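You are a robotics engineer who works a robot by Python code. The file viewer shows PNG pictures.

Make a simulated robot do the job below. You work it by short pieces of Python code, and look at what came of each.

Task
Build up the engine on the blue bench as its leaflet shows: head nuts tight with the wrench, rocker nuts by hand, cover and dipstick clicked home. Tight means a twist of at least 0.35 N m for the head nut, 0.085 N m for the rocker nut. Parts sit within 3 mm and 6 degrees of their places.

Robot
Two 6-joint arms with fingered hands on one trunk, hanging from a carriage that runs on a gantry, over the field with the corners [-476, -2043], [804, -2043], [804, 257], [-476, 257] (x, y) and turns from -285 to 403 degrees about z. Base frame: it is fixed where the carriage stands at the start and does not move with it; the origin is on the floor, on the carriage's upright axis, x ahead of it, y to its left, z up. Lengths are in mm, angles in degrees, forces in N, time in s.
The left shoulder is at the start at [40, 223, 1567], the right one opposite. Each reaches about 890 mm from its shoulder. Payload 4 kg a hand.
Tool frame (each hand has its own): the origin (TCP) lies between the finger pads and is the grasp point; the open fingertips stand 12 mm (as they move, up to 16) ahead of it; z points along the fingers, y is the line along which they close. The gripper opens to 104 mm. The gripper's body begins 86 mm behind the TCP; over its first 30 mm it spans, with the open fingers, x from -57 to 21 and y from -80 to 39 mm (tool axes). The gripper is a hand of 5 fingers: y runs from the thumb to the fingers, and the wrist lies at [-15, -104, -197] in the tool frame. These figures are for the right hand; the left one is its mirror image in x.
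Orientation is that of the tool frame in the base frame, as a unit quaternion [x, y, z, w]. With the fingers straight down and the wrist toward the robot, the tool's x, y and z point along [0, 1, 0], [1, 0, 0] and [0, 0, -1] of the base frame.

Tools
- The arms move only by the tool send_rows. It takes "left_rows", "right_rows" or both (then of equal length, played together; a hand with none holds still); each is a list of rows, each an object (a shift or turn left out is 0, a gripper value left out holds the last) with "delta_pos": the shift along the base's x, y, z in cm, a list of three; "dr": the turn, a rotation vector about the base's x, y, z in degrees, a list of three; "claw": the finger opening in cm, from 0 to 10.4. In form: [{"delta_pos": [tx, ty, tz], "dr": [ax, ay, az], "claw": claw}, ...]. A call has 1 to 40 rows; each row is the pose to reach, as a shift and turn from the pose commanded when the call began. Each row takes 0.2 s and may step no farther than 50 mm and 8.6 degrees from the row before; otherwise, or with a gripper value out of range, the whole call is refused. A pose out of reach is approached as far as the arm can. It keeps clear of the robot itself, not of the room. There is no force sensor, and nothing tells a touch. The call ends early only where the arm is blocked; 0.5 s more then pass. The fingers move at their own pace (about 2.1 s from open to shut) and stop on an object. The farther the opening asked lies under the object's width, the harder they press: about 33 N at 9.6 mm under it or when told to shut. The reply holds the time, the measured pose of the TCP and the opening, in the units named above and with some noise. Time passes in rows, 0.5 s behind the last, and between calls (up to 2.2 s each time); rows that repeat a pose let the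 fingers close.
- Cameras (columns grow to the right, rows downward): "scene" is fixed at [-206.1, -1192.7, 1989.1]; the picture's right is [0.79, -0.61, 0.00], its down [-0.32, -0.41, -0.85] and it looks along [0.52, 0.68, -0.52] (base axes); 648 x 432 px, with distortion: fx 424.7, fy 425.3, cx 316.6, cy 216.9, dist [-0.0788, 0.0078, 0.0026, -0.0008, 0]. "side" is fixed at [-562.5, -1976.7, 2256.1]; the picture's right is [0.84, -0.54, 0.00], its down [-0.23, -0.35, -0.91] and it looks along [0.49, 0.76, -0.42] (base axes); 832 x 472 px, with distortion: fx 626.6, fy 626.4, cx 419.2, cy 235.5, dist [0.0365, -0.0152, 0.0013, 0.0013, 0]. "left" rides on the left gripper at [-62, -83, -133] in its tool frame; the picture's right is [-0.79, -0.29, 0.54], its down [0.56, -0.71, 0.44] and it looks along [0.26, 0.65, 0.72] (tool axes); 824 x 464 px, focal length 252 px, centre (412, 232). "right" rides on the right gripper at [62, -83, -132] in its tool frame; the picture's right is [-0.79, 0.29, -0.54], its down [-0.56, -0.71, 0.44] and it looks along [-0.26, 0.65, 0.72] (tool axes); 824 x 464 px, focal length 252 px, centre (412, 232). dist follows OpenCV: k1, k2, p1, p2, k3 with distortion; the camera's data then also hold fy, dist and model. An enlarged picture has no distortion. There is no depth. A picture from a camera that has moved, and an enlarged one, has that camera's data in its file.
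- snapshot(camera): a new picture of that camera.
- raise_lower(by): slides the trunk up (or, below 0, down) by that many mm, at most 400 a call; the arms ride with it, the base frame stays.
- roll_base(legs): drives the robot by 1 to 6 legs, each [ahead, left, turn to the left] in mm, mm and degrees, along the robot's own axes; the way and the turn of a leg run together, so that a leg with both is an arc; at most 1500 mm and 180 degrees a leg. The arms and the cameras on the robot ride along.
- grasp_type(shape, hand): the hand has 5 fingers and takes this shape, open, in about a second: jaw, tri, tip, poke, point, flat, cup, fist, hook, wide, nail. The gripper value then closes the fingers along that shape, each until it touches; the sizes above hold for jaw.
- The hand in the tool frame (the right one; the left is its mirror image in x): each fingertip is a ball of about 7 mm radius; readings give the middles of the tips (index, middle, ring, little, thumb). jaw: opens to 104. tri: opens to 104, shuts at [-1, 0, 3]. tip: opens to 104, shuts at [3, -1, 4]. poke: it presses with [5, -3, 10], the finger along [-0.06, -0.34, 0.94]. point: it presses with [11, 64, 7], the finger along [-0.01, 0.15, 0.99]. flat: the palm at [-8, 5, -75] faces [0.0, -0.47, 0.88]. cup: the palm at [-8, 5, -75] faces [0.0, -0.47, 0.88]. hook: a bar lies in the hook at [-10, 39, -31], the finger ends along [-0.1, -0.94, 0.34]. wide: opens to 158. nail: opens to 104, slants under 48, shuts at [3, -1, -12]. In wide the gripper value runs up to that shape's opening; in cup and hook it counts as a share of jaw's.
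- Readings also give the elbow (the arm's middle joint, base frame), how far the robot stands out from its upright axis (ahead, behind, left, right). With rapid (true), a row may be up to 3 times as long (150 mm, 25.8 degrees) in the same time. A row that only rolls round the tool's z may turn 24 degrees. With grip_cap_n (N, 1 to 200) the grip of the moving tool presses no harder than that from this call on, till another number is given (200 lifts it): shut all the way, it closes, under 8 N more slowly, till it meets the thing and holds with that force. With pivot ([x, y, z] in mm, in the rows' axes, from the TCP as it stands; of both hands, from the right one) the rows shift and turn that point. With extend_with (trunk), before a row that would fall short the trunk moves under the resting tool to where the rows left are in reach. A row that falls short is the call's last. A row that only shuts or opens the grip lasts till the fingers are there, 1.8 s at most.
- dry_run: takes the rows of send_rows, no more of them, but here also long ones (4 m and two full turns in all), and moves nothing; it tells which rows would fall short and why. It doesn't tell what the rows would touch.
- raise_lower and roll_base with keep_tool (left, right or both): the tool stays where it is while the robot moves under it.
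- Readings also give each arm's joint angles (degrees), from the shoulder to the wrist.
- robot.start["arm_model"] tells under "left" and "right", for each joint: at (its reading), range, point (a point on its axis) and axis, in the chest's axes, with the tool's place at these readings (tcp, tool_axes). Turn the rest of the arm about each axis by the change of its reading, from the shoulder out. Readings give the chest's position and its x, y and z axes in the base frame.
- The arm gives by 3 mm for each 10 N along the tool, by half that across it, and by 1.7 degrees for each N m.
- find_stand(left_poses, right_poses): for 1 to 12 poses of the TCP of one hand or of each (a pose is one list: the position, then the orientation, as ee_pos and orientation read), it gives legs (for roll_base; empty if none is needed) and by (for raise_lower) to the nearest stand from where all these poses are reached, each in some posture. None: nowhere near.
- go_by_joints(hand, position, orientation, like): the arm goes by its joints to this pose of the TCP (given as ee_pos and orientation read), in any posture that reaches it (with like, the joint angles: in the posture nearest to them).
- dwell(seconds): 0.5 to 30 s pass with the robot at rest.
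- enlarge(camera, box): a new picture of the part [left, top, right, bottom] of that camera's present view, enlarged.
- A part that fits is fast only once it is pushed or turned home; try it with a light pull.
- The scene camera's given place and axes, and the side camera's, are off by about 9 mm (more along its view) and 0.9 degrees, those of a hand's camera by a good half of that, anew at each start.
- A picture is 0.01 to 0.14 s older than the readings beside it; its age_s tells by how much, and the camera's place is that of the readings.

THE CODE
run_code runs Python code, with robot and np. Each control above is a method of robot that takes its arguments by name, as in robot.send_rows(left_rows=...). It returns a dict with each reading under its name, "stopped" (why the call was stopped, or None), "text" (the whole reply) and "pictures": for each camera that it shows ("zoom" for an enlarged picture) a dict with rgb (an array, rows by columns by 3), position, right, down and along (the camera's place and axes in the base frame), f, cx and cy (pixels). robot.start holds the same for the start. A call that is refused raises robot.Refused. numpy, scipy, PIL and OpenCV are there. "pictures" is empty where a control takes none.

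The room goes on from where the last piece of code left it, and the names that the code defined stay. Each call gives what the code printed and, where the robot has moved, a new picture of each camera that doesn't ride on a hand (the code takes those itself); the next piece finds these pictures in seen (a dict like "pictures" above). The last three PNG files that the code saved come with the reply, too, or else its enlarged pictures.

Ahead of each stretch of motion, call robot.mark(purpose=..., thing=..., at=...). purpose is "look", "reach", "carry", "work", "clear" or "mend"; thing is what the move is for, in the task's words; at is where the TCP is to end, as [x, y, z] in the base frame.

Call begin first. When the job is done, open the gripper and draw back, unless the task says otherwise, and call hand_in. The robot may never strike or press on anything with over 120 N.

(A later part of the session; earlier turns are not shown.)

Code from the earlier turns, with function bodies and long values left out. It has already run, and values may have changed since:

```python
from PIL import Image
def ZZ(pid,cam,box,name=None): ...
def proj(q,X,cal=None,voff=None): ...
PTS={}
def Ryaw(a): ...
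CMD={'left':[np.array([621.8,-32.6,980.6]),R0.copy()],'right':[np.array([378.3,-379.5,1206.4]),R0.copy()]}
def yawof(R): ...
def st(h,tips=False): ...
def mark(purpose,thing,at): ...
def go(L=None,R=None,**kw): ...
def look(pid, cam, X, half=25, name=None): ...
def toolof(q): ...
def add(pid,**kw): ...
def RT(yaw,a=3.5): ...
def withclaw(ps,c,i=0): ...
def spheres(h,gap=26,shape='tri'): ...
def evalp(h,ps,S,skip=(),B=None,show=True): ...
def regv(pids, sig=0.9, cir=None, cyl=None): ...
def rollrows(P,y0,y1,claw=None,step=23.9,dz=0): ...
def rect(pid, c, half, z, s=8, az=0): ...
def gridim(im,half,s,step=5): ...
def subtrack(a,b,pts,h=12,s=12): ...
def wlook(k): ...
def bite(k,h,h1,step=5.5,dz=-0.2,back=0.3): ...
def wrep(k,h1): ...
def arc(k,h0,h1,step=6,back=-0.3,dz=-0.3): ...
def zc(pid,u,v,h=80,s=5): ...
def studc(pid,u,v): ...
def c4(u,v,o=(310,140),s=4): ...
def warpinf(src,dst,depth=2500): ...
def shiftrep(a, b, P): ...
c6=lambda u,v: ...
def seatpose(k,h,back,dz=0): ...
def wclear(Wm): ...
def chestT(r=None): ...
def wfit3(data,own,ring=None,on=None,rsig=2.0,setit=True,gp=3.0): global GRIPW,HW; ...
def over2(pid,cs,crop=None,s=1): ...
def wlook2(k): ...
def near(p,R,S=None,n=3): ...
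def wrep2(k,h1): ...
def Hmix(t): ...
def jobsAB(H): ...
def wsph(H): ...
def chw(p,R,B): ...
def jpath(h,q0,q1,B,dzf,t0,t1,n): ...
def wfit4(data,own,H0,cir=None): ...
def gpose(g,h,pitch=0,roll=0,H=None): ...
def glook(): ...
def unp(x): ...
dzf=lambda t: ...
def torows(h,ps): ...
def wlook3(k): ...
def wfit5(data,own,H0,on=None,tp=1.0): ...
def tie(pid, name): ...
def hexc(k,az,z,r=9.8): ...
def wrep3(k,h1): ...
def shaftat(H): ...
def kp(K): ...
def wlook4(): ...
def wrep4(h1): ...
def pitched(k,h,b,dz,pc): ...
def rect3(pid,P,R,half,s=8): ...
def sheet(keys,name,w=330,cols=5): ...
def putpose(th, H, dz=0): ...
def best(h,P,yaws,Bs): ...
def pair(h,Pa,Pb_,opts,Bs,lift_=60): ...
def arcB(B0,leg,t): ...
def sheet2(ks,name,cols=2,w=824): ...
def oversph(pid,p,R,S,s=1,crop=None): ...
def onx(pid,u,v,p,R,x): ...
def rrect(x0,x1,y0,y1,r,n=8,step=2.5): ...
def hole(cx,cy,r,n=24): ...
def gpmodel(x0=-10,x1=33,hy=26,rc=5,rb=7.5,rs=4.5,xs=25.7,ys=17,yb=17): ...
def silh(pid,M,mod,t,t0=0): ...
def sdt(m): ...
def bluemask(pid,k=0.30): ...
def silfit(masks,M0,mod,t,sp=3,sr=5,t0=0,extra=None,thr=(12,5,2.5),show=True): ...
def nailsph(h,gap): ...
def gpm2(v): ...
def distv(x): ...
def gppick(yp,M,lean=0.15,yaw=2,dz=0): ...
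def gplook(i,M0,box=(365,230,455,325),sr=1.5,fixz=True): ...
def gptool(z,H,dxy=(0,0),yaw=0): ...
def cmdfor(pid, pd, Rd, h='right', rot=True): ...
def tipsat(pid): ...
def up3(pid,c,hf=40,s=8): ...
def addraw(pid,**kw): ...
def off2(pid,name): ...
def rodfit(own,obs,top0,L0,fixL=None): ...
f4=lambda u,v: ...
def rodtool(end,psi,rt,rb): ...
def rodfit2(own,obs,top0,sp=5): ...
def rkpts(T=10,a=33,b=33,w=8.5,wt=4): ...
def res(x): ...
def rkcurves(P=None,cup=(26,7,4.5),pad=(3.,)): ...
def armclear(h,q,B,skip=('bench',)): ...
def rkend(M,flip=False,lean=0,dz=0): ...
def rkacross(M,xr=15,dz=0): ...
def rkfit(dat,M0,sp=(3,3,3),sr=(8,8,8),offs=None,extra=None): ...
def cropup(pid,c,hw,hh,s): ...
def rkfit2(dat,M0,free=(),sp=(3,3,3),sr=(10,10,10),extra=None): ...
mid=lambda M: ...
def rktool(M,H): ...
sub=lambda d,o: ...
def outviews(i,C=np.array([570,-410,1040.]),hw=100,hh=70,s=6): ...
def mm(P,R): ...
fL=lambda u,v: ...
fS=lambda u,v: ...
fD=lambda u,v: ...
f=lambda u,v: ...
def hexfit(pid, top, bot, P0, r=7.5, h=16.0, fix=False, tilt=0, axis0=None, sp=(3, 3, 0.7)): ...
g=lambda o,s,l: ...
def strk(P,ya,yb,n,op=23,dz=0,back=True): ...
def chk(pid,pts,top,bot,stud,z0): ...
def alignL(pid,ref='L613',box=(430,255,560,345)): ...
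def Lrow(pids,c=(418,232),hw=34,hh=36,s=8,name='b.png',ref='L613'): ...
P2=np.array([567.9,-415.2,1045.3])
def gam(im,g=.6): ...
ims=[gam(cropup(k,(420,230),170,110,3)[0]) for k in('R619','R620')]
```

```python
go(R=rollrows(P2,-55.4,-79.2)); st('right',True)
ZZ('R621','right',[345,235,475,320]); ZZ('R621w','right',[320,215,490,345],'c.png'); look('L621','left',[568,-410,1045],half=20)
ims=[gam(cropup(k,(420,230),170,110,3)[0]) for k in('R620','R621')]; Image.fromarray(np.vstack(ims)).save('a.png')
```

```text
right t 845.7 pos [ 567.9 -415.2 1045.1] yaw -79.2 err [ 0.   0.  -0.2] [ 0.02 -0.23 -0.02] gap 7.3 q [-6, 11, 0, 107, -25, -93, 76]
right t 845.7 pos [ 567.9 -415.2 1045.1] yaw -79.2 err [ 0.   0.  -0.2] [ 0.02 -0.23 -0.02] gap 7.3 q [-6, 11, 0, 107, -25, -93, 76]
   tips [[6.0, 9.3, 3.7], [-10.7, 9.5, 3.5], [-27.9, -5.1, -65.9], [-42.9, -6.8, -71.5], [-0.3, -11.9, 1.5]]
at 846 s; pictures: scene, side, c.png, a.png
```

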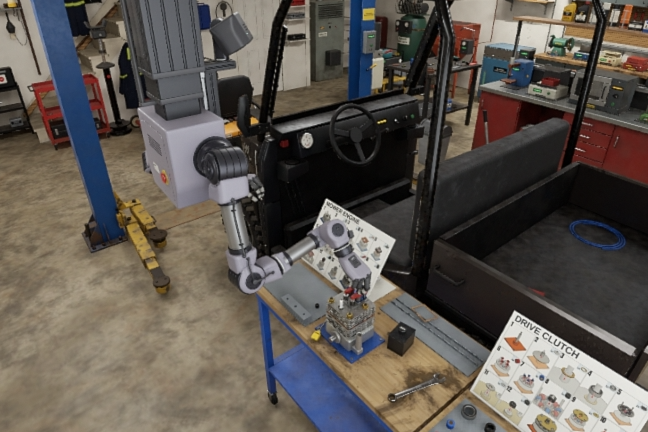

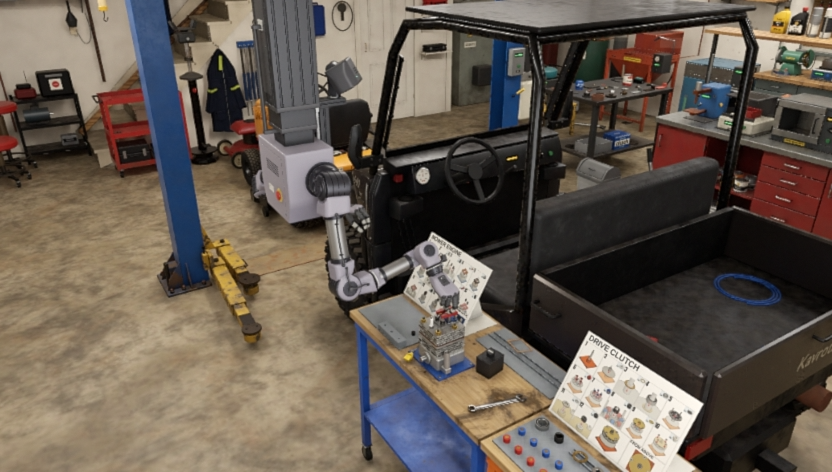

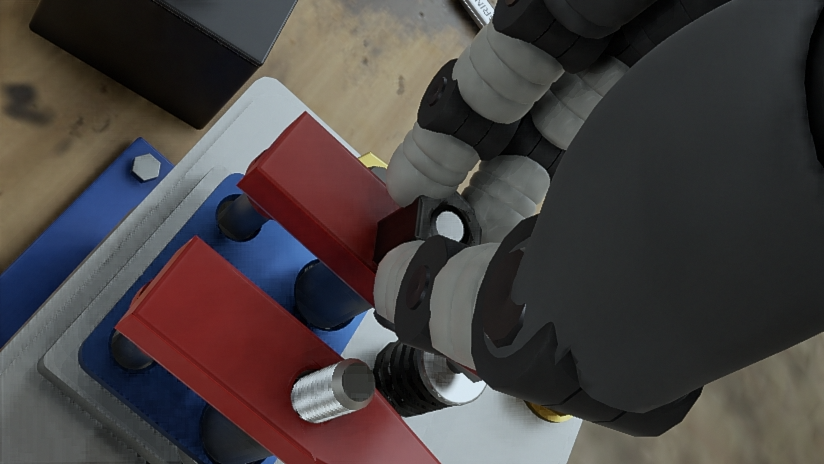

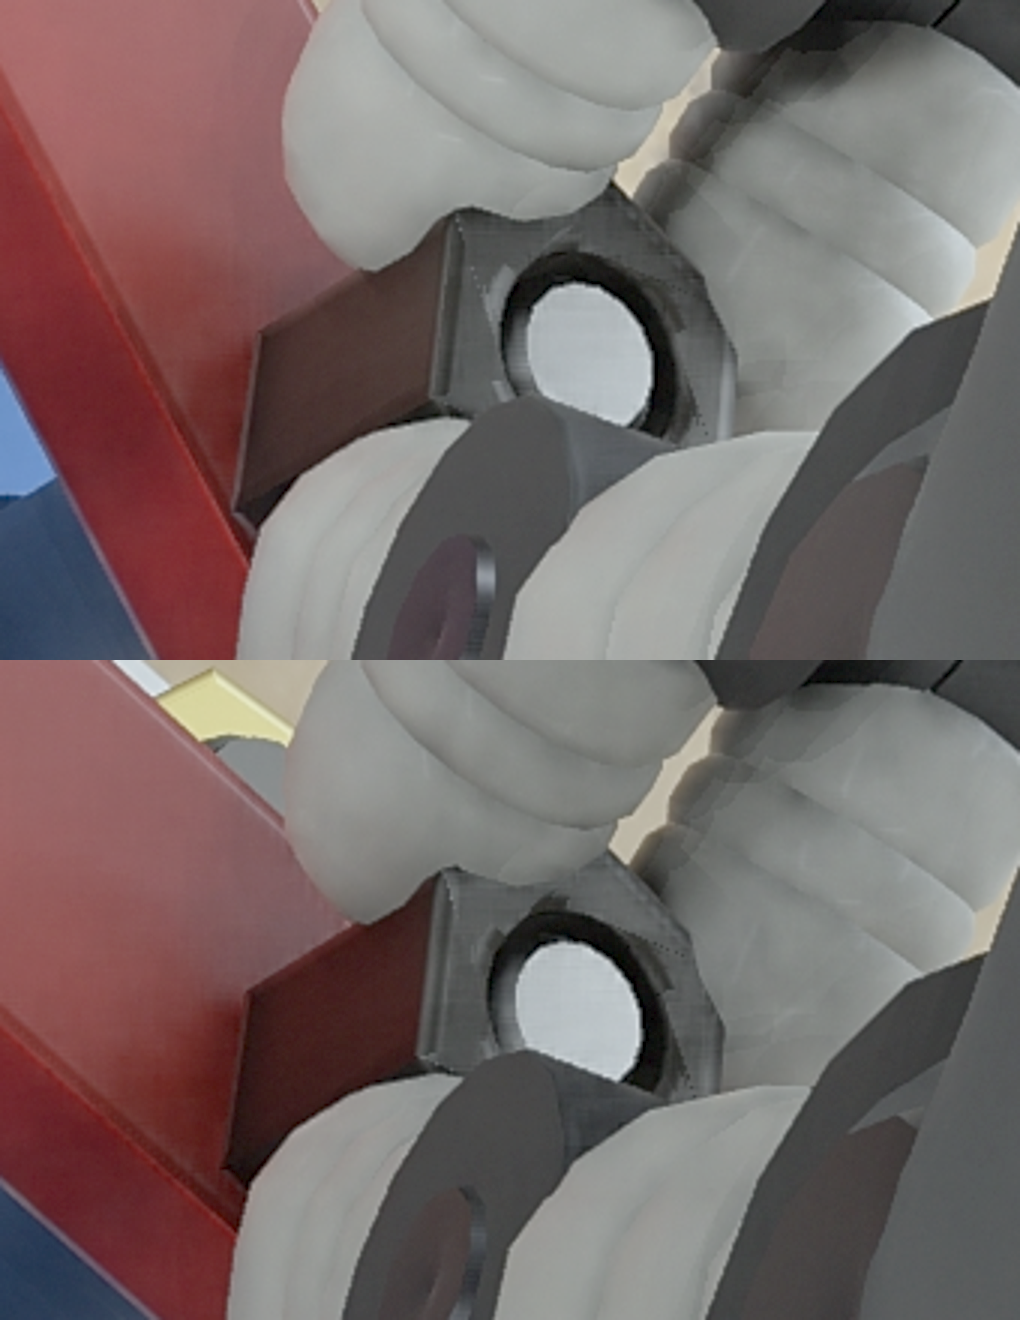

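```python
P2=np.array([567.9,-415.2,1045.0])
go(R=[(P2,Ryaw(-79.2),23)]+rollrows(P2,-79.2,40)+[(P2,Ryaw(40),0)],cap=14); st('right',True)
ZZ('R622','right',[345,235,475,320]); look('L622','left',[568,-410,1045],half=20)
go(R=rollrows(P2,40,-7.7)); st('right',True)
ZZ('R623','right',[345,235,475,320]); look('L623','left',[568,-410,1045],half=20)
Lrow(['L622','L623'])
ims=[gam(cropup(k,(420,230),170,110,3)[0]) for k in('R622','R623')]; Image.fromarray(np.vstack(ims)).save('a.png')
```

```text
right t 849.6 pos [ 569.1 -413.8 1046. ] yaw 40.1 err [1.2 1.4 1. ] [0.15 0.06 0.1 ] gap 7.1 q [-22, 59, 0, 110, 74, -46, -34]
right t 849.6 pos [ 569.1 -413.8 1046. ] yaw 40.1 err [1.2 1.4 1. ] [0.15 0.06 0.1 ] gap 7.1 q [-22, 59, 0, 110, 74, -46, -34]
   tips [[6.0, 9.3, 3.7], [-10.7, 9.5, 3.5], [-25.8, -7.4, -60.8], [-42.2, -9.7, -66.2], [0.1, -12.5, 2.9]]
right t 850.6 pos [ 567.  -414.4 1043.6] yaw -8.0 err [-0.9  0.8 -1.4] [ 0.39 -0.27 -0.33] gap 7.3 q [-26, 42, 0, 118, 19, -52, 31]
right t 850.6 pos [ 567.  -414.4 1043.6] yaw -8.0 err [-0.9  0.8 -1.4] [ 0.39 -0.27 -0.33] gap 7.3 q [-26, 42, 0, 118, 19, -52, 31]
   tips [[6.0, 9.3, 3.7], [-9.8, 10.0, 4.0], [-26.9, -5.3, -64.5], [-42.9, -7.6, -71.0], [-1.2, -13.0, 1.8]]
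at 851 s; pictures: scene, side, b.png, a.png
```

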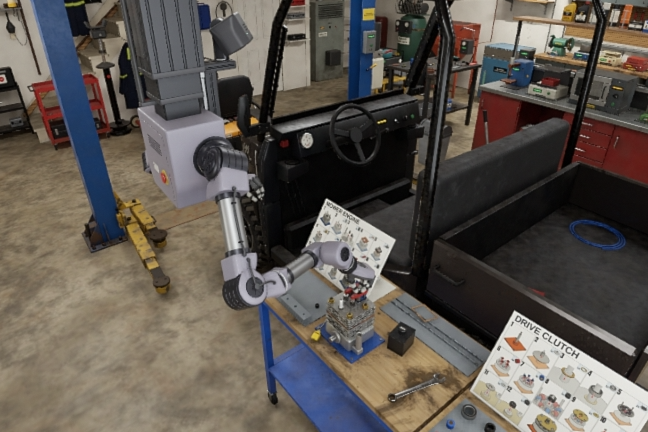

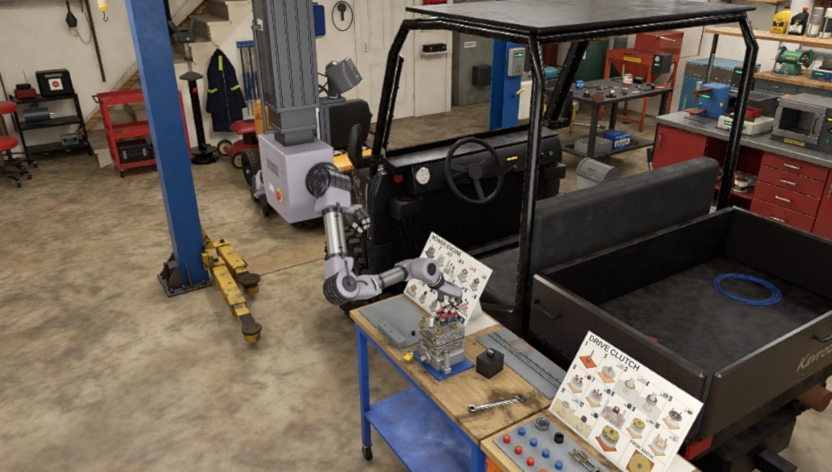

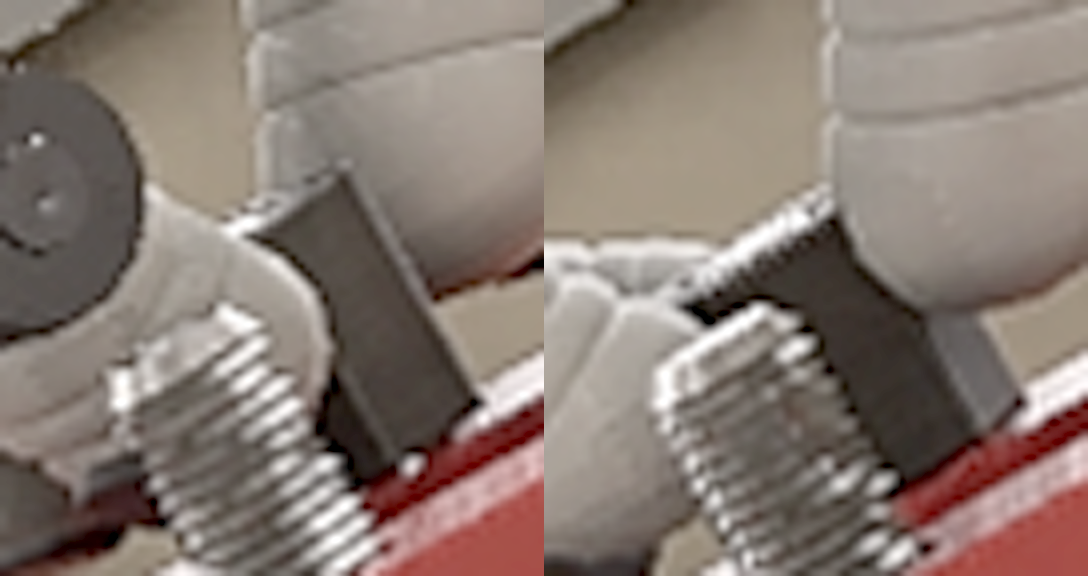

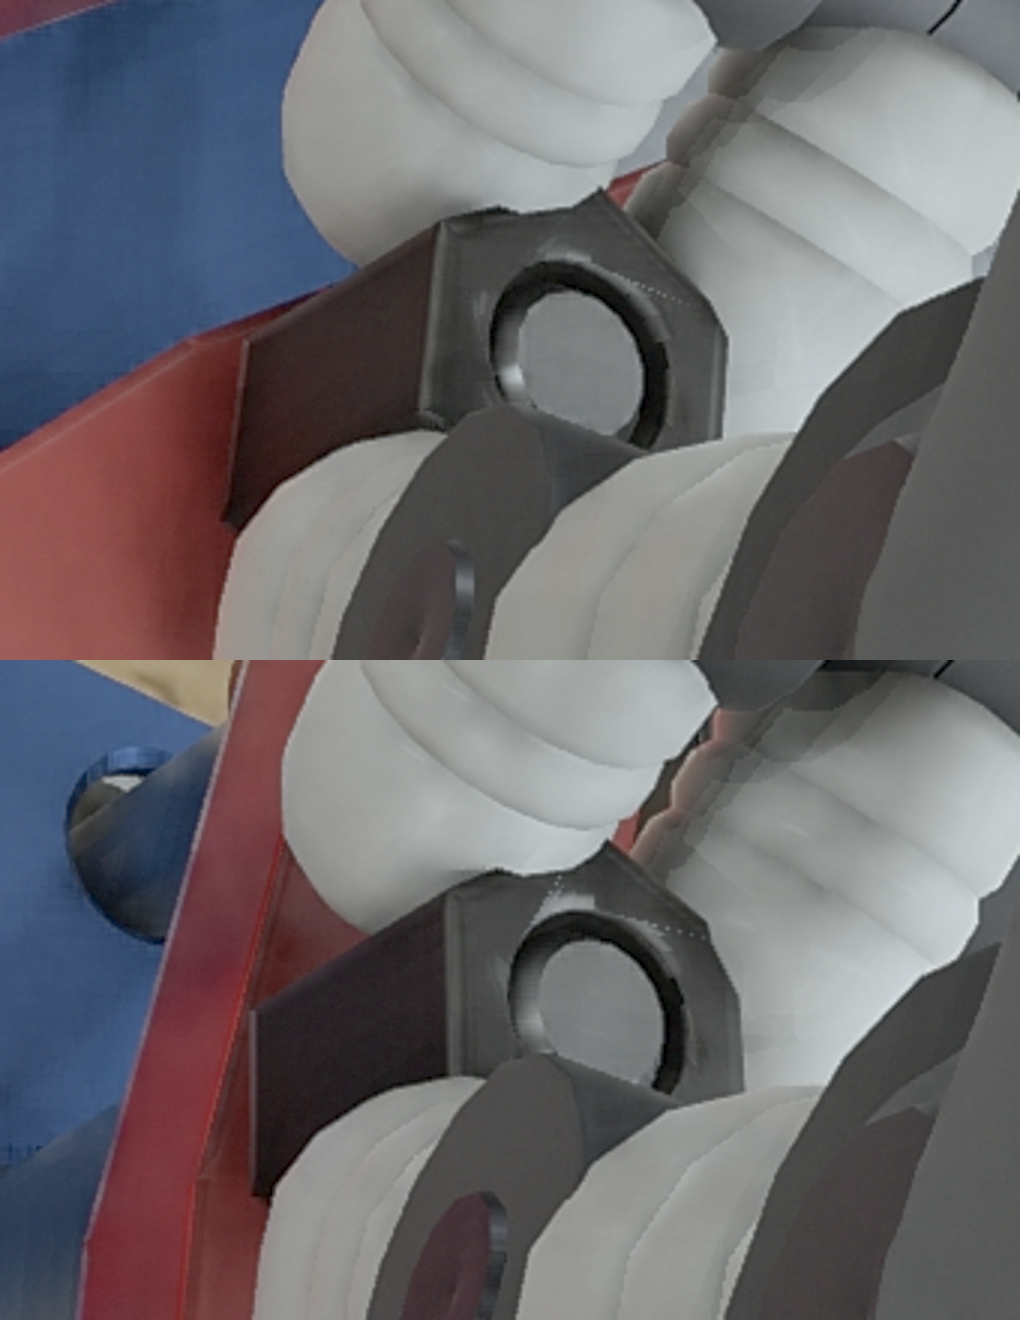

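```python
go(R=rollrows(P2,-7.7,-55.4)); st('right',True)
ZZ('R624','right',[345,235,475,320]); ZZ('R624w','right',[320,215,490,345],'c.png'); look('L624','left',[568,-410,1045],half=20)
Lrow(['L623','L624'])
ims=[gam(cropup(k,(420,230),170,110,3)[0]) for k in('R623','R624')]; Image.fromarray(np.vstack(ims)).save('a.png')
```

```text
right t 851.5 pos [ 571.  -413.1 1044.6] yaw -55.9 err [ 3.1  2.1 -0.4] [ 0.39 -0.48 -0.52] gap 7.0 q [-14, 18, 0, 114, -15, -80, 62]
right t 851.5 pos [ 571.  -413.1 1044.6] yaw -55.9 err [ 3.1  2.1 -0.4] [ 0.39 -0.48 -0.52] gap 7.0 q [-14, 18, 0, 114, -15, -80, 62]
   tips [[6.0, 9.3, 3.7], [-9.8, 10.0, 4.0], [-26.9, -5.3, -64.5], [-42.9, -7.6, -71.0], [-1.9, -10.9, 1.9]]
at 851 s; pictures: scene, side, c.png, b.png, a.png
```

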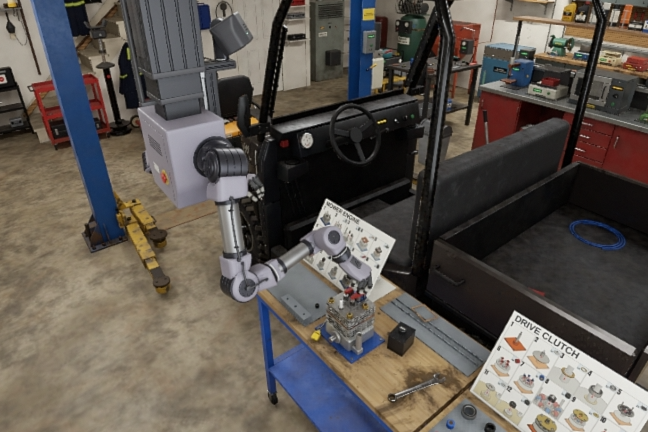

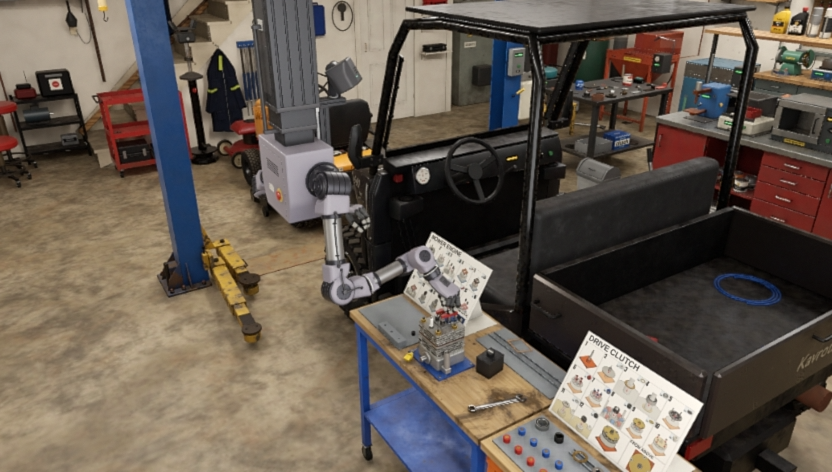

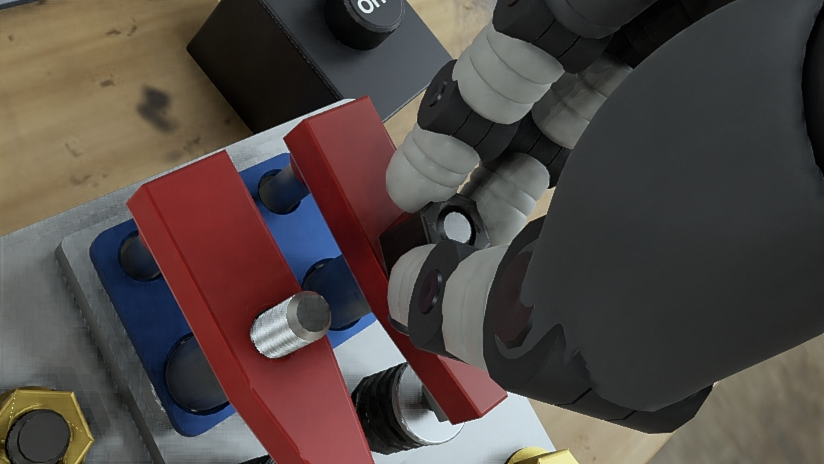

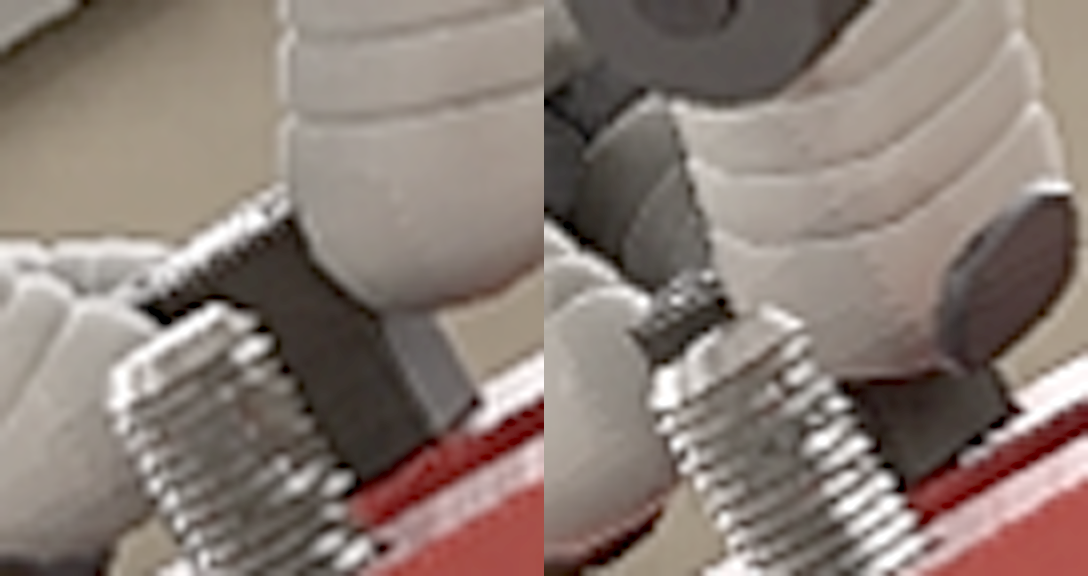

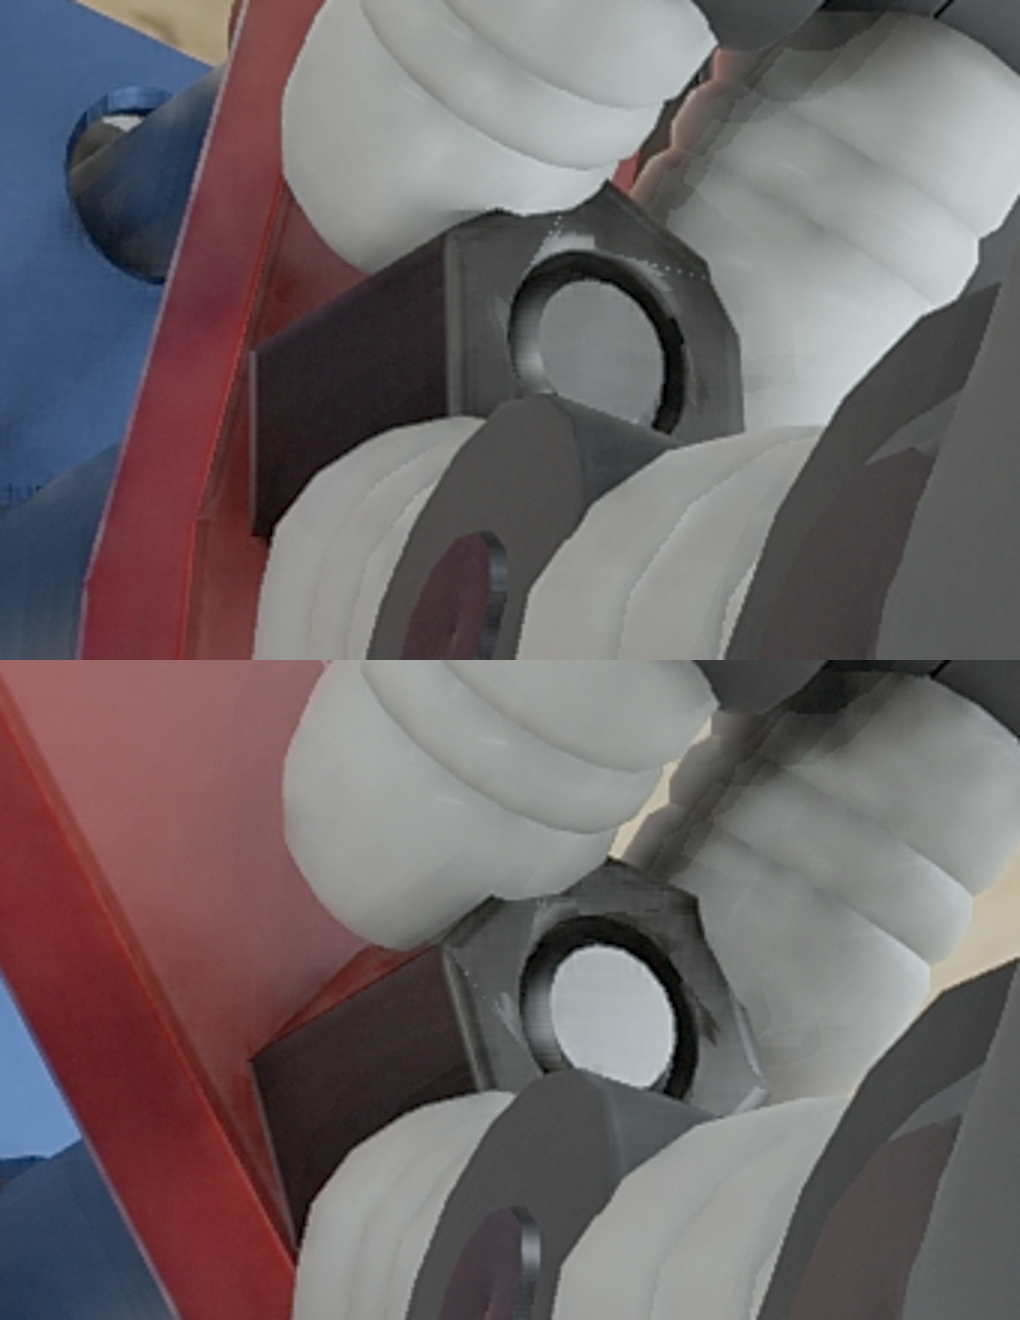

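```python
def azof(pid,top,bot,off=0,stud='Fr2'):
    o=(250,120); return hexfit(pid,g(o,3,[(u,v-off) for u,v in top]),g(o,3,[(u,v-off) for u,v in bot]),[*PTS[stud][:2],1043.7],r=8.06,h=15.6,fix=True,tilt=.2,sp=(2,2,1))[1]
azof('R622',[(440,222),(422,415)],[(243,342),(222,520)])
azof('R623',[(446,233)],[(251,352),(252,535)])
azof('R624',[(440,948),(768,1092)],[(250,1062)],660)
go(R=[(P2,Ryaw(-55.4),0)]+rollrows(P2,-55.4,-79.2,step=12),cap=28); st('right',True)
ZZ('R625','right',[345,235,475,320]); ZZ('R625w','right',[320,215,490,345],'c.png'); look('L625','left',[568,-410,1045],half=20)
ims=[gam(cropup(k,(420,230),170,110,3)[0]) for k in('R624','R625')]; Image.fromarray(np.vstack(ims)).save('a.png')
```

```text
top [ 568.19 -415.57 1044.08] az 54.8 r 8.06 h 15.61 tilt [ 0.1 -0.1] rms 0.44
top [ 568.31 -415.88 1043.88] az 13.9 r 8.06 h 15.60 tilt [ 0. -0.] rms 0.29
top [ 569.36 -416.6  1043.62] az 43.4 r 8.06 h 15.59 tilt [-0.  0.] rms 0.17
STOPPED: stopped in row 3 (right hand): the arm was blocked; the commanded pose is now the measured one
t: 852.6
left_ee_pos: [603.1, 306.2, 1079.4]
left_orientation: [0.911, 0.218, 0.06, 0.345]
left_finger_gap: 22.3
left_shape: tri
left_fingertips: [[-7.3, 18.2, 4.1], [10.3, 19.0, 4.1], [25.8, -7.6, -56.5], [42.1, -8.6, -61.7], [0.3, -19.8, 3.3]]
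left_joint angles: [-14.7, 49.8, 0.0, 97.9, 130.3, -55.4, -90.9]
left_elbow: [238.9, 509.8, 1290.9]
right_ee_pos: [567.5, -412.3, 1050.4]
right_orientation: [0.968, 0.249, 0.002, 0.0]
right_finger_gap: 0.2
right_shape: tri
right_fingertips: [[4.6, -6.5, -0.5], [-10.0, -5.6, -2.0], [-26.9, -5.3, -64.5], [-42.9, -7.6, -71.0], [-0.5, 16.0, -8.9]]
right_joint angles: [-12.1, 15.7, 0.0, 113.5, -17.8, -84.1, 64.2]
right_elbow: [195.6, -290.4, 1186.1]
right joints allow a turn about the tool's z of: [50.0, -170.0]
trunk travel left (down, up): [-689.0, 111.0]
robot x, y, heading: [206.6, 24.2, -2.0]
stands out: [434.0, 94.0, 560.0, 478.0]
chest position: [206.5, 25.4, 1514.4]
chest axes: [[0.9995, -0.033, 0.0], [0.033, 0.9995, 0.0], [0.0, 0.0, 1.0]]
stopped in row 3 (right hand): the arm was blocked; the commanded pose is now the measured one
right t 852.6 pos [ 567.5 -412.3 1050.4] yaw -61.1 err [-0.4  2.9  5.4] [ 0.02 -0.23 18.05] gap 0.2 q [-12, 16, 0, 114, -18, -84, 64]
t: 852.6
left_ee_pos: [603.1, 306.2, 1079.4]
left_orientation: [0.911, 0.218, 0.06, 0.345]
left_finger_gap: 22.3
left_shape: tri
left_fingertips: [[-7.3, 18.2, 4.1], [10.3, 19.0, 4.1], [25.8, -7.6, -56.5], [42.1, -8.6, -61.7], [0.3, -19.8, 3.3]]
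left_joint angles: [-14.7, 49.8, 0.0, 97.9, 130.3, -55.4, -90.9]
left_elbow: [238.9, 509.8, 1290.9]
right_ee_pos: [567.5, -412.3, 1050.4]
right_orientation: [0.968, 0.249, 0.002, 0.0]
right_finger_gap: 0.2
right_shape: tri
right_fingertips: [[4.6, -6.5, -0.5], [-10.0, -5.6, -2.0], [-26.9, -5.3, -64.5], [-42.9, -7.6, -71.0], [-0.5, 16.0, -8.9]]
right_joint angles: [-12.1, 15.7, 0.0, 113.5, -17.8, -84.1, 64.2]
right_elbow: [195.6, -290.4, 1186.1]
right joints allow a turn about the tool's z of: [50.0, -170.0]
trunk travel left (down, up): [-689.0, 111.0]
robot x, y, heading: [206.6, 24.2, -2.0]
stands out: [434.0, 94.0, 560.0, 478.0]
chest position: [206.5, 25.4, 1514.4]
chest axes: [[0.9995, -0.033, 0.0], [0.033, 0.9995, 0.0], [0.0, 0.0, 1.0]]
stopped in row 3 (right hand): the arm was blocked; the commanded pose is now the measured one
Traceback (most recent call last):
  File "code584", line 6, in <module>
    go(R=[(P2,Ryaw(-55.4),0)]+rollrows(P2,-55.4,-79.2,step=12),cap=28); st('right',True)
    ~~^^^^^^^^^^^^^^^^^^^^^^^^^^^^^^^^^^^^^^^^^^^^^^^^^^^^^^^^^^^^^^^^
  File "code21", line 20, in go
    raise RuntimeError('move ended early')
RuntimeError: move ended early
at 853 s; pictures: scene, side
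```

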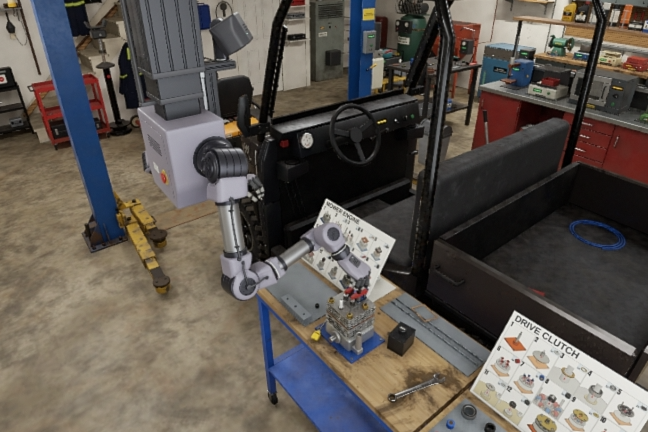

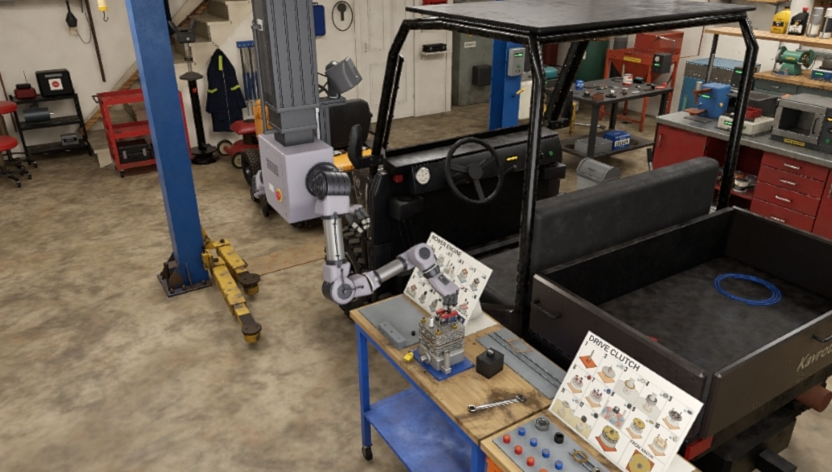

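```python
ZZ('R625w','right',[320,215,490,345],'a.png'); look('L625','left',[568,-410,1045],half=20,name='b.png'); look('S625','scene',[568,-410,1035],half=20,name='c.png')
```

```text
at 853 s; pictures: a.png, b.png, c.png
```

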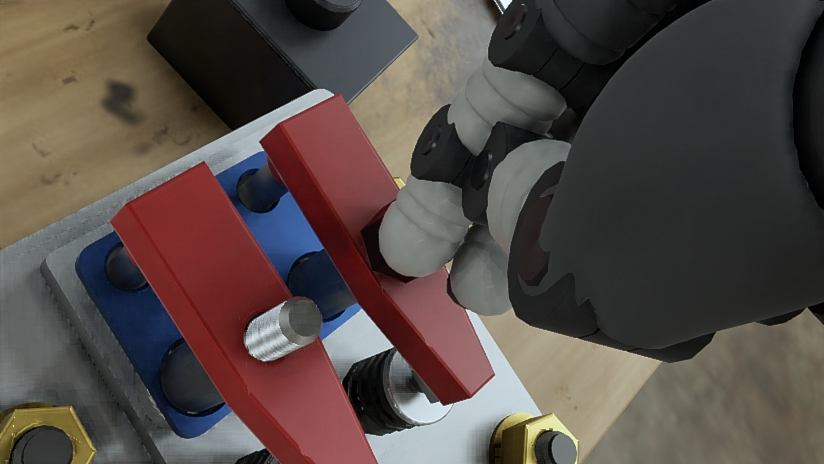

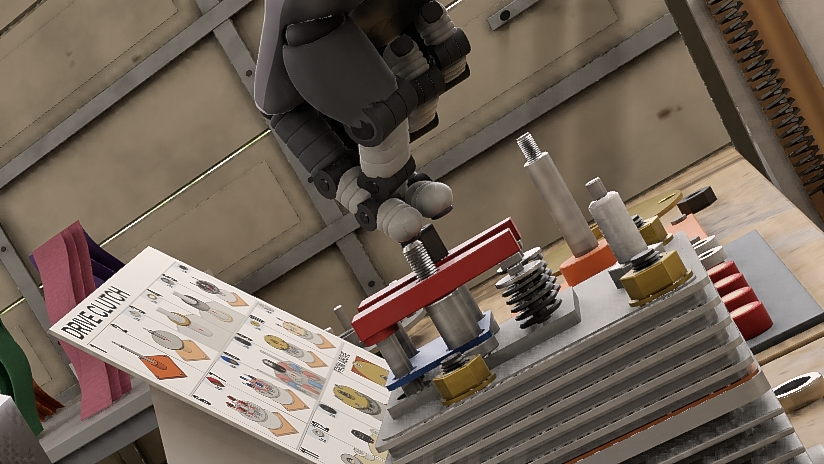

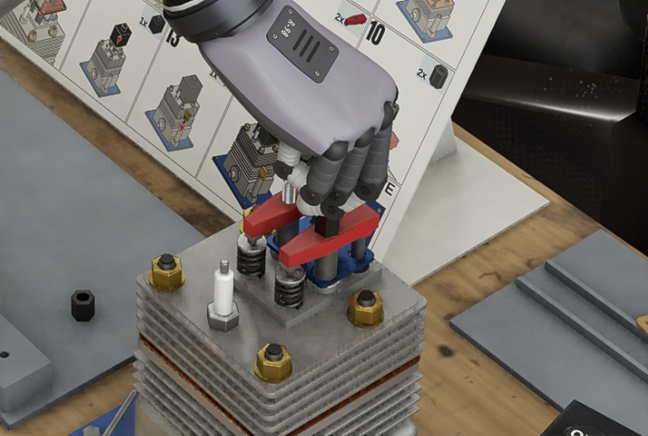

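```python
mark('mend','rocker nut',[567.9,-415.2,1043])
p,R=CMD['right']; p=p.copy(); y0=yawof(R); print(p,y0)
Pu=np.array([567.9,-414.6,1054.5])
go(R=[(p+[0,0,3.5],R,None),(p+[0,0,3.5],R,24)],cap=14); st('right',True)
ZZ('R626','right',[345,235,475,320],'a.png'); ZZ('R626w','right',[320,215,490,345],'b.png')
```

```text
[ 567.5 -412.3 1050.4] -61.1490471334393
right t 857.9 pos [ 567.2 -411.9 1052.9] yaw -60.9 err [-0.3  0.4 -1. ] [-0.   -0.    0.22] gap 13.4 q [-12, 16, 0, 114, -18, -84, 64]
right t 857.9 pos [ 567.2 -411.9 1052.9] yaw -60.9 err [-0.3  0.4 -1. ] [-0.   -0.    0.22] gap 13.4 q [-12, 16, 0, 114, -18, -84, 64]
   tips [[5.3, -4.2, -3.9], [-10.2, 9.4, 1.0], [-26.3, -7.7, -55.8], [-42.1, -10.3, -61.7], [0.8, 10.0, -7.5]]
at 859 s; pictures: scene, side, a.png, b.png
```

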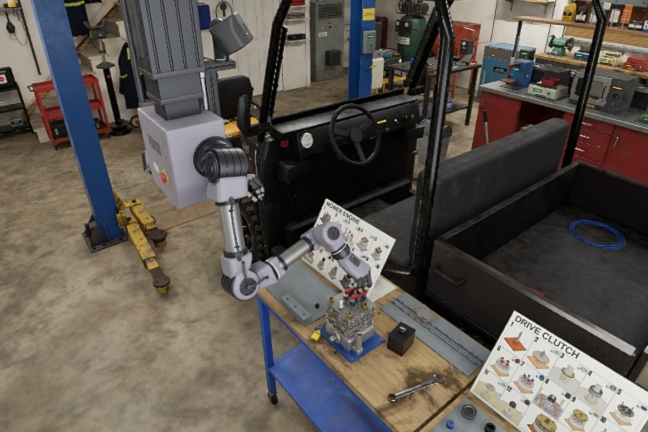

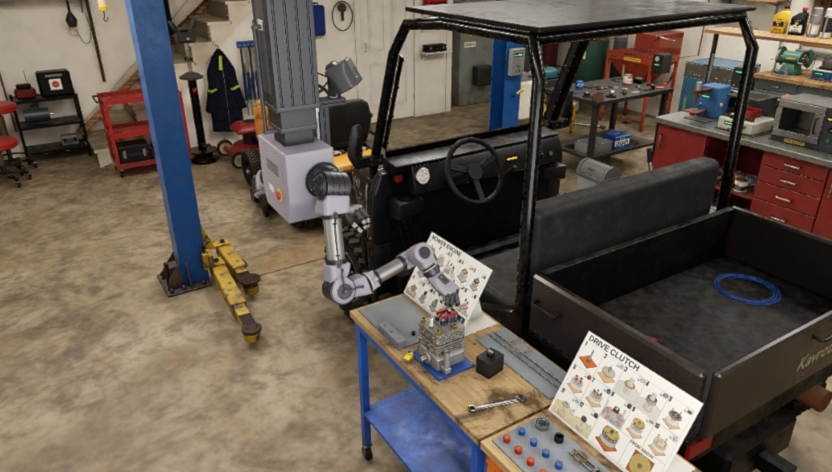

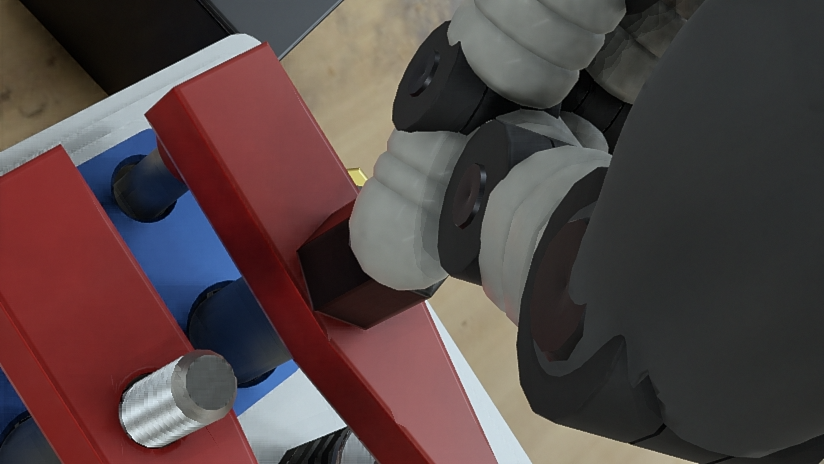

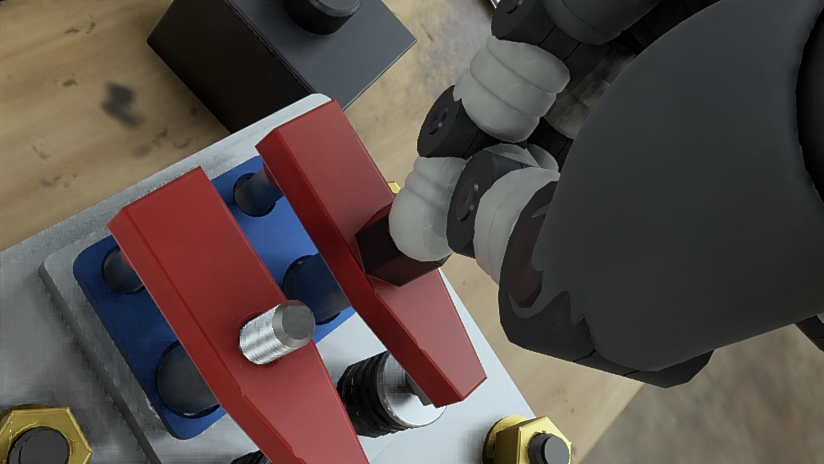

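```python
p,R=CMD['right']; p=p.copy()
go(R=[(p+[0,-2,10],R,None),(p+[0,-2,10],R,60)],cap=200); st('right',True)
ZZ('R627','right',[320,215,490,345],'a.png')
```

```text
right t 862.5 pos [ 566.9 -413.3 1060.3] yaw -60.9 err [-0.6  1.  -3.6] [ 0.14 -0.08  0.22] gap 61.1 q [-12, 17, 0, 115, -17, -86, 64]
right t 862.5 pos [ 566.9 -413.3 1060.3] yaw -60.9 err [-0.6  1.  -3.6] [ 0.14 -0.08  0.22] gap 61.1 q [-12, 17, 0, 115, -17, -86, 64]
   tips [[9.3, 37.5, 4.3], [-10.0, 36.6, 3.9], [-26.3, -7.7, -55.8], [-42.1, -10.3, -61.7], [-0.9, -37.9, 2.7]]
at 863 s; pictures: scene, side, a.png
```

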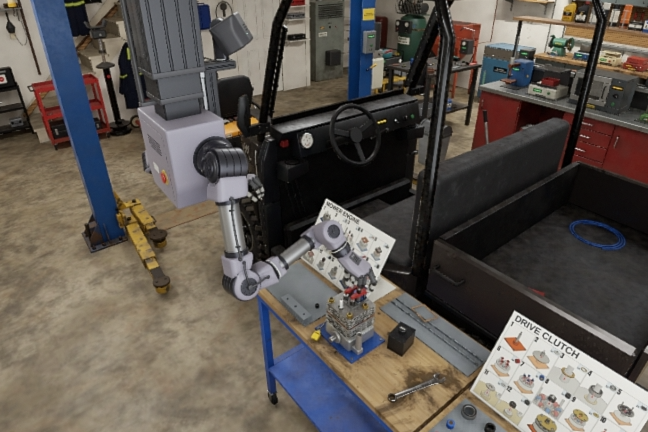

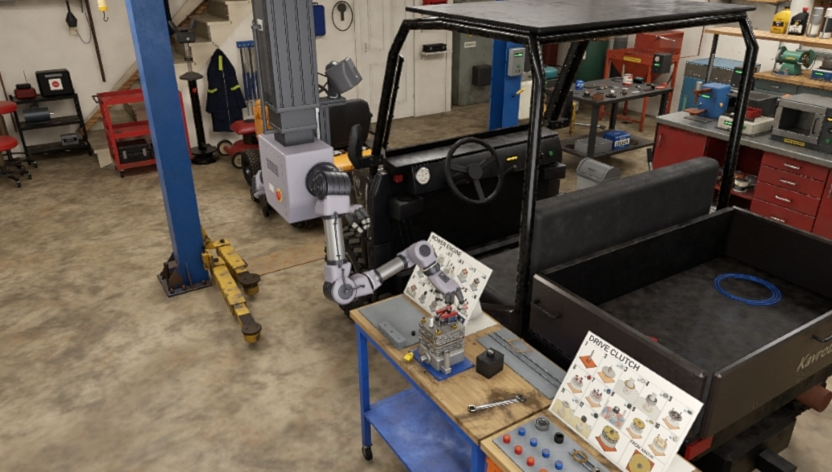

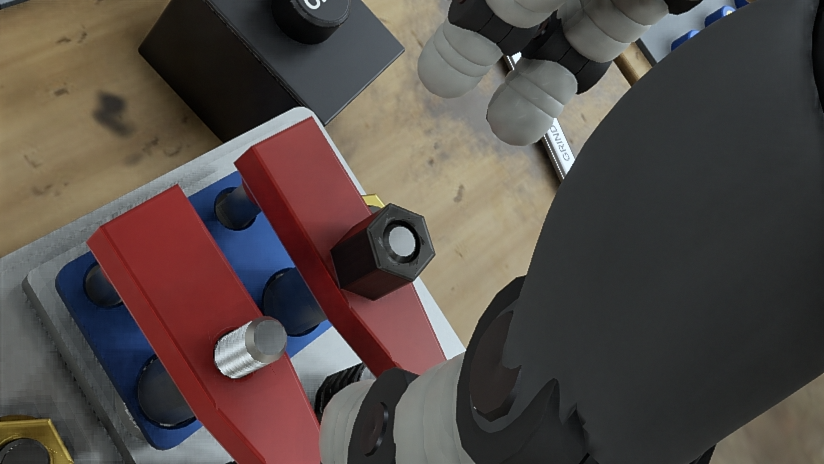

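```python
ZZ('R627z','right',[365,255,445,315]); im,o=cropup('R627z',(400,240),170,130,3); Image.fromarray(gam(im)).save('a.png'); print(o)
print(proj('R627',[PTS['Fr1'],PTS['Fr2'],PTS['sB']]))
```

```text
[230 110]
[[268.16 342.78]
 [399.71 245.16]
 [ 24.25 465.74]]
at 863 s; pictures: a.png
```

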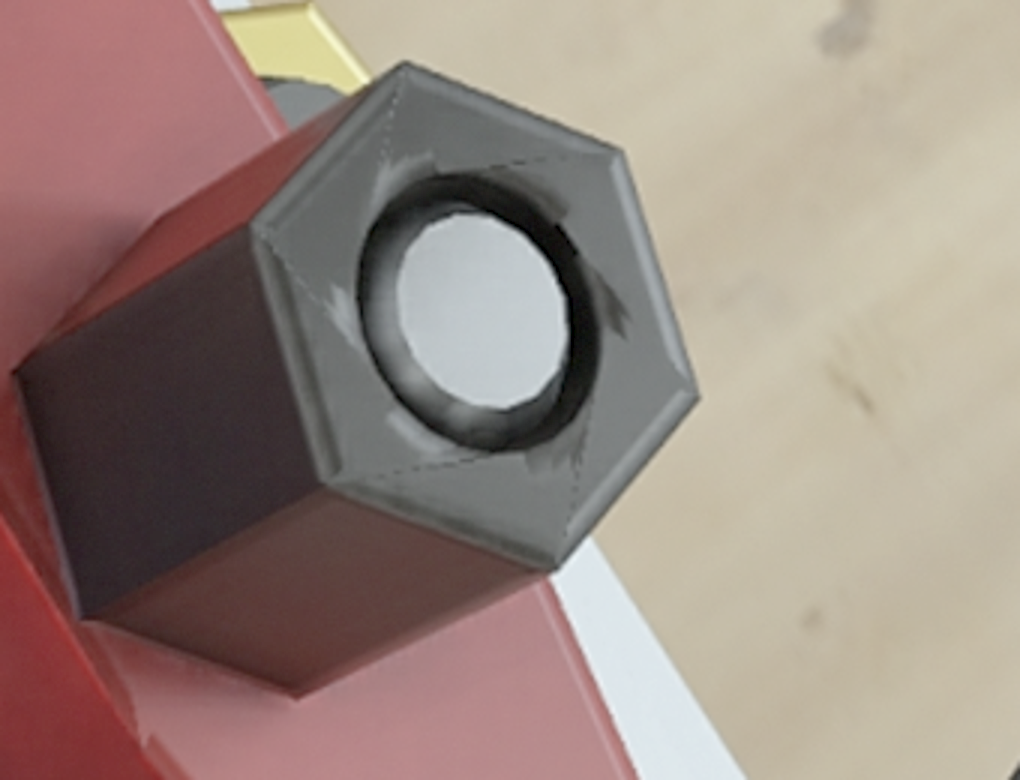

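```python
add('R627',Fr1=(269,338.5),Fr2=(402,240)); addraw('R627z',Fr2=(230+483/3,110+310/3)); regv(['R627','R627z'],sig=1.5); tie('R627z','Fr2')
h_=hexfit('R627z',g(o,3,[(405,58),(625,148),(701,396),(556,573),(322,485),(250,225)]),g(o,3,[(12,372),(80,620),(298,700),(160,213)]),[567.8,-414.6,1043.7],r=8.06,h=15.6,fix=False,tilt=.2,sp=(.1,.1,3))
print(toolof('R627')[0],CMD['right'][0])
im=rect('R627',(570,-398),40,1028.7,s=10); gridim(im,40,10).save('a.png')
```

```text
R627 off [-0.43 -0.05 -1.43] [0.01 0.   0.  ] res [ 0.6 -0.1 -0.2  0.6 -0.2 -0.1]
tie [ 0.02  0.01 -0.01] [0. 0.]
top [ 567.78 -414.6  1044.13] az 40.0 r 8.03 h 15.68 tilt [0.  0.1] rms 0.58
[ 566.48 -413.84 1059.44] [ 567.5 -414.3 1063.9]
at 863 s; pictures: a.png
```

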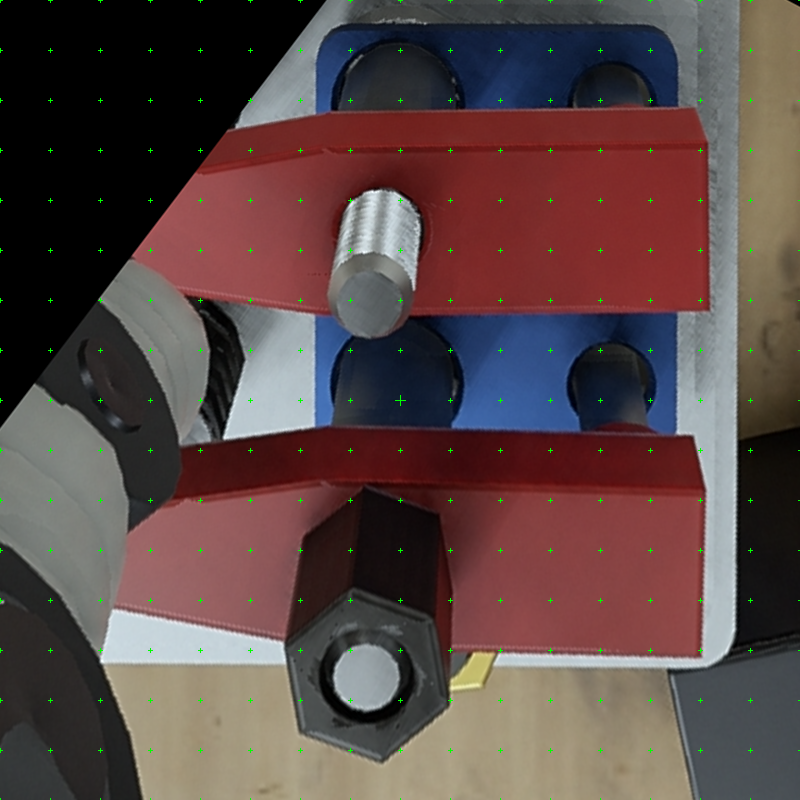

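```python
def gp(stud,psi,zc,a=7):
    R=RT(psi,a); return np.array([*PTS[stud][:2],zc])-R@np.array([-.8,-.3,3.]),R
p,R=CMD['right']; p=p.copy()
Pq,Rq=gp('Fr2',18,1040.2)
ps=rollrows(np.array([567.8,-414.6,1062.]),yawof(R),10,step=23.9); ps=withclaw(ps,24,0)
ps+=[(Pq+[0,0,12],RT(16,4),None),(Pq+[0,0,5],Rq,None),(Pq+[0,0,1.5],Rq,None)]
o=evalp('right',ps,spheres('right',24),skip=('rn2','rs2'))
o=evalp('right',[(*gp('Fr2',a,1039.2),None) for a in (18,0,-24,-40)],spheres('right',10),skip=('rn2','rs2'))
mark('work','rocker nut',Pq)
go(R=ps,cap=16); st('right',True)
ZZ('R628','right',[320,215,490,345],'a.png'); look('L628','left',[568,-410,1045],half=20,name='b.png'); print(proj('R628',[PTS['Fr1'],PTS['Fr2']]))
```

```text
[ 568. -415. 1062.] -37 m 20 step 15 (np.float64(20.2), 'rs1') [-19.  28.   0. 120.  -2. -73.  52.]
[ 568. -415. 1062.] -14 m 19 step 17 (np.float64(20.3), 'rk2') [-26.  43.   0. 121.  15. -57.  39.]
[ 568. -415. 1062.] 10 m 10 step 21 (np.float64(20.3), 'rk2') [-31.  57.   0. 119.  36. -41.  18.]
[ 567. -414. 1055.] 16 m 9 step 9 (np.float64(12.7), 'rk2') [-33.  59.   0. 117.  41. -32.  10.]
[ 567. -414. 1048.] 18 m 9 step 5 (np.float64(4.7), 'rk2') [-34.  58.   0. 115.  44. -27.   5.]
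[ 567. -414. 1045.] 18 m 10 step 2 (np.float64(1.2), 'rk2') [-34.  57.   0. 115.  45. -28.   4.]
min margin 8.9 max step 21 min clear 1.2
[ 567. -414. 1042.] 18 m 10 step 62 (np.float64(-0.4), 'rk2') [-33.  56.   0. 114.  45. -28.   2.]
[ 568. -414. 1042.] 0 m 17 step 27 (np.float64(-0.4), 'rk2') [-32.  46.   0. 116.  19. -36.  29.]
[ 568. -414. 1042.] -24 m 23 step 22 (np.float64(-0.4), 'rk2') [-26.  31.   0. 117.  -3. -53.  46.]
[ 568. -414. 1042.] -40 m 25 step 12 (np.float64(-0.4), 'rk2') [-21.  21.   0. 115. -15. -64.  54.]
min margin 10.4 max step 62 min clear -0.4
right t 864.0 pos [ 568.3 -412.9 1043.8] yaw 17.9 err [ 0.84  0.99 -0.91] [-0.08 -0.24 -0.07] gap 21.9 q [-33, 56, 0, 114, 45, -29, 2]
right t 864.0 pos [ 568.3 -412.9 1043.8] yaw 17.9 err [ 0.84  0.99 -0.91] [-0.08 -0.24 -0.07] gap 21.9 q [-33, 56, 0, 114, 45, -29, 2]
   tips [[7.0, 18.2, 4.0], [-10.1, 18.8, 3.9], [-26.1, -6.4, -55.1], [-42.1, -10.3, -61.7], [0.6, -20.2, 3.3]]
[[324.17  99.62]
 [452.14 235.66]]
at 864 s; pictures: scene, side, a.png, b.png
```

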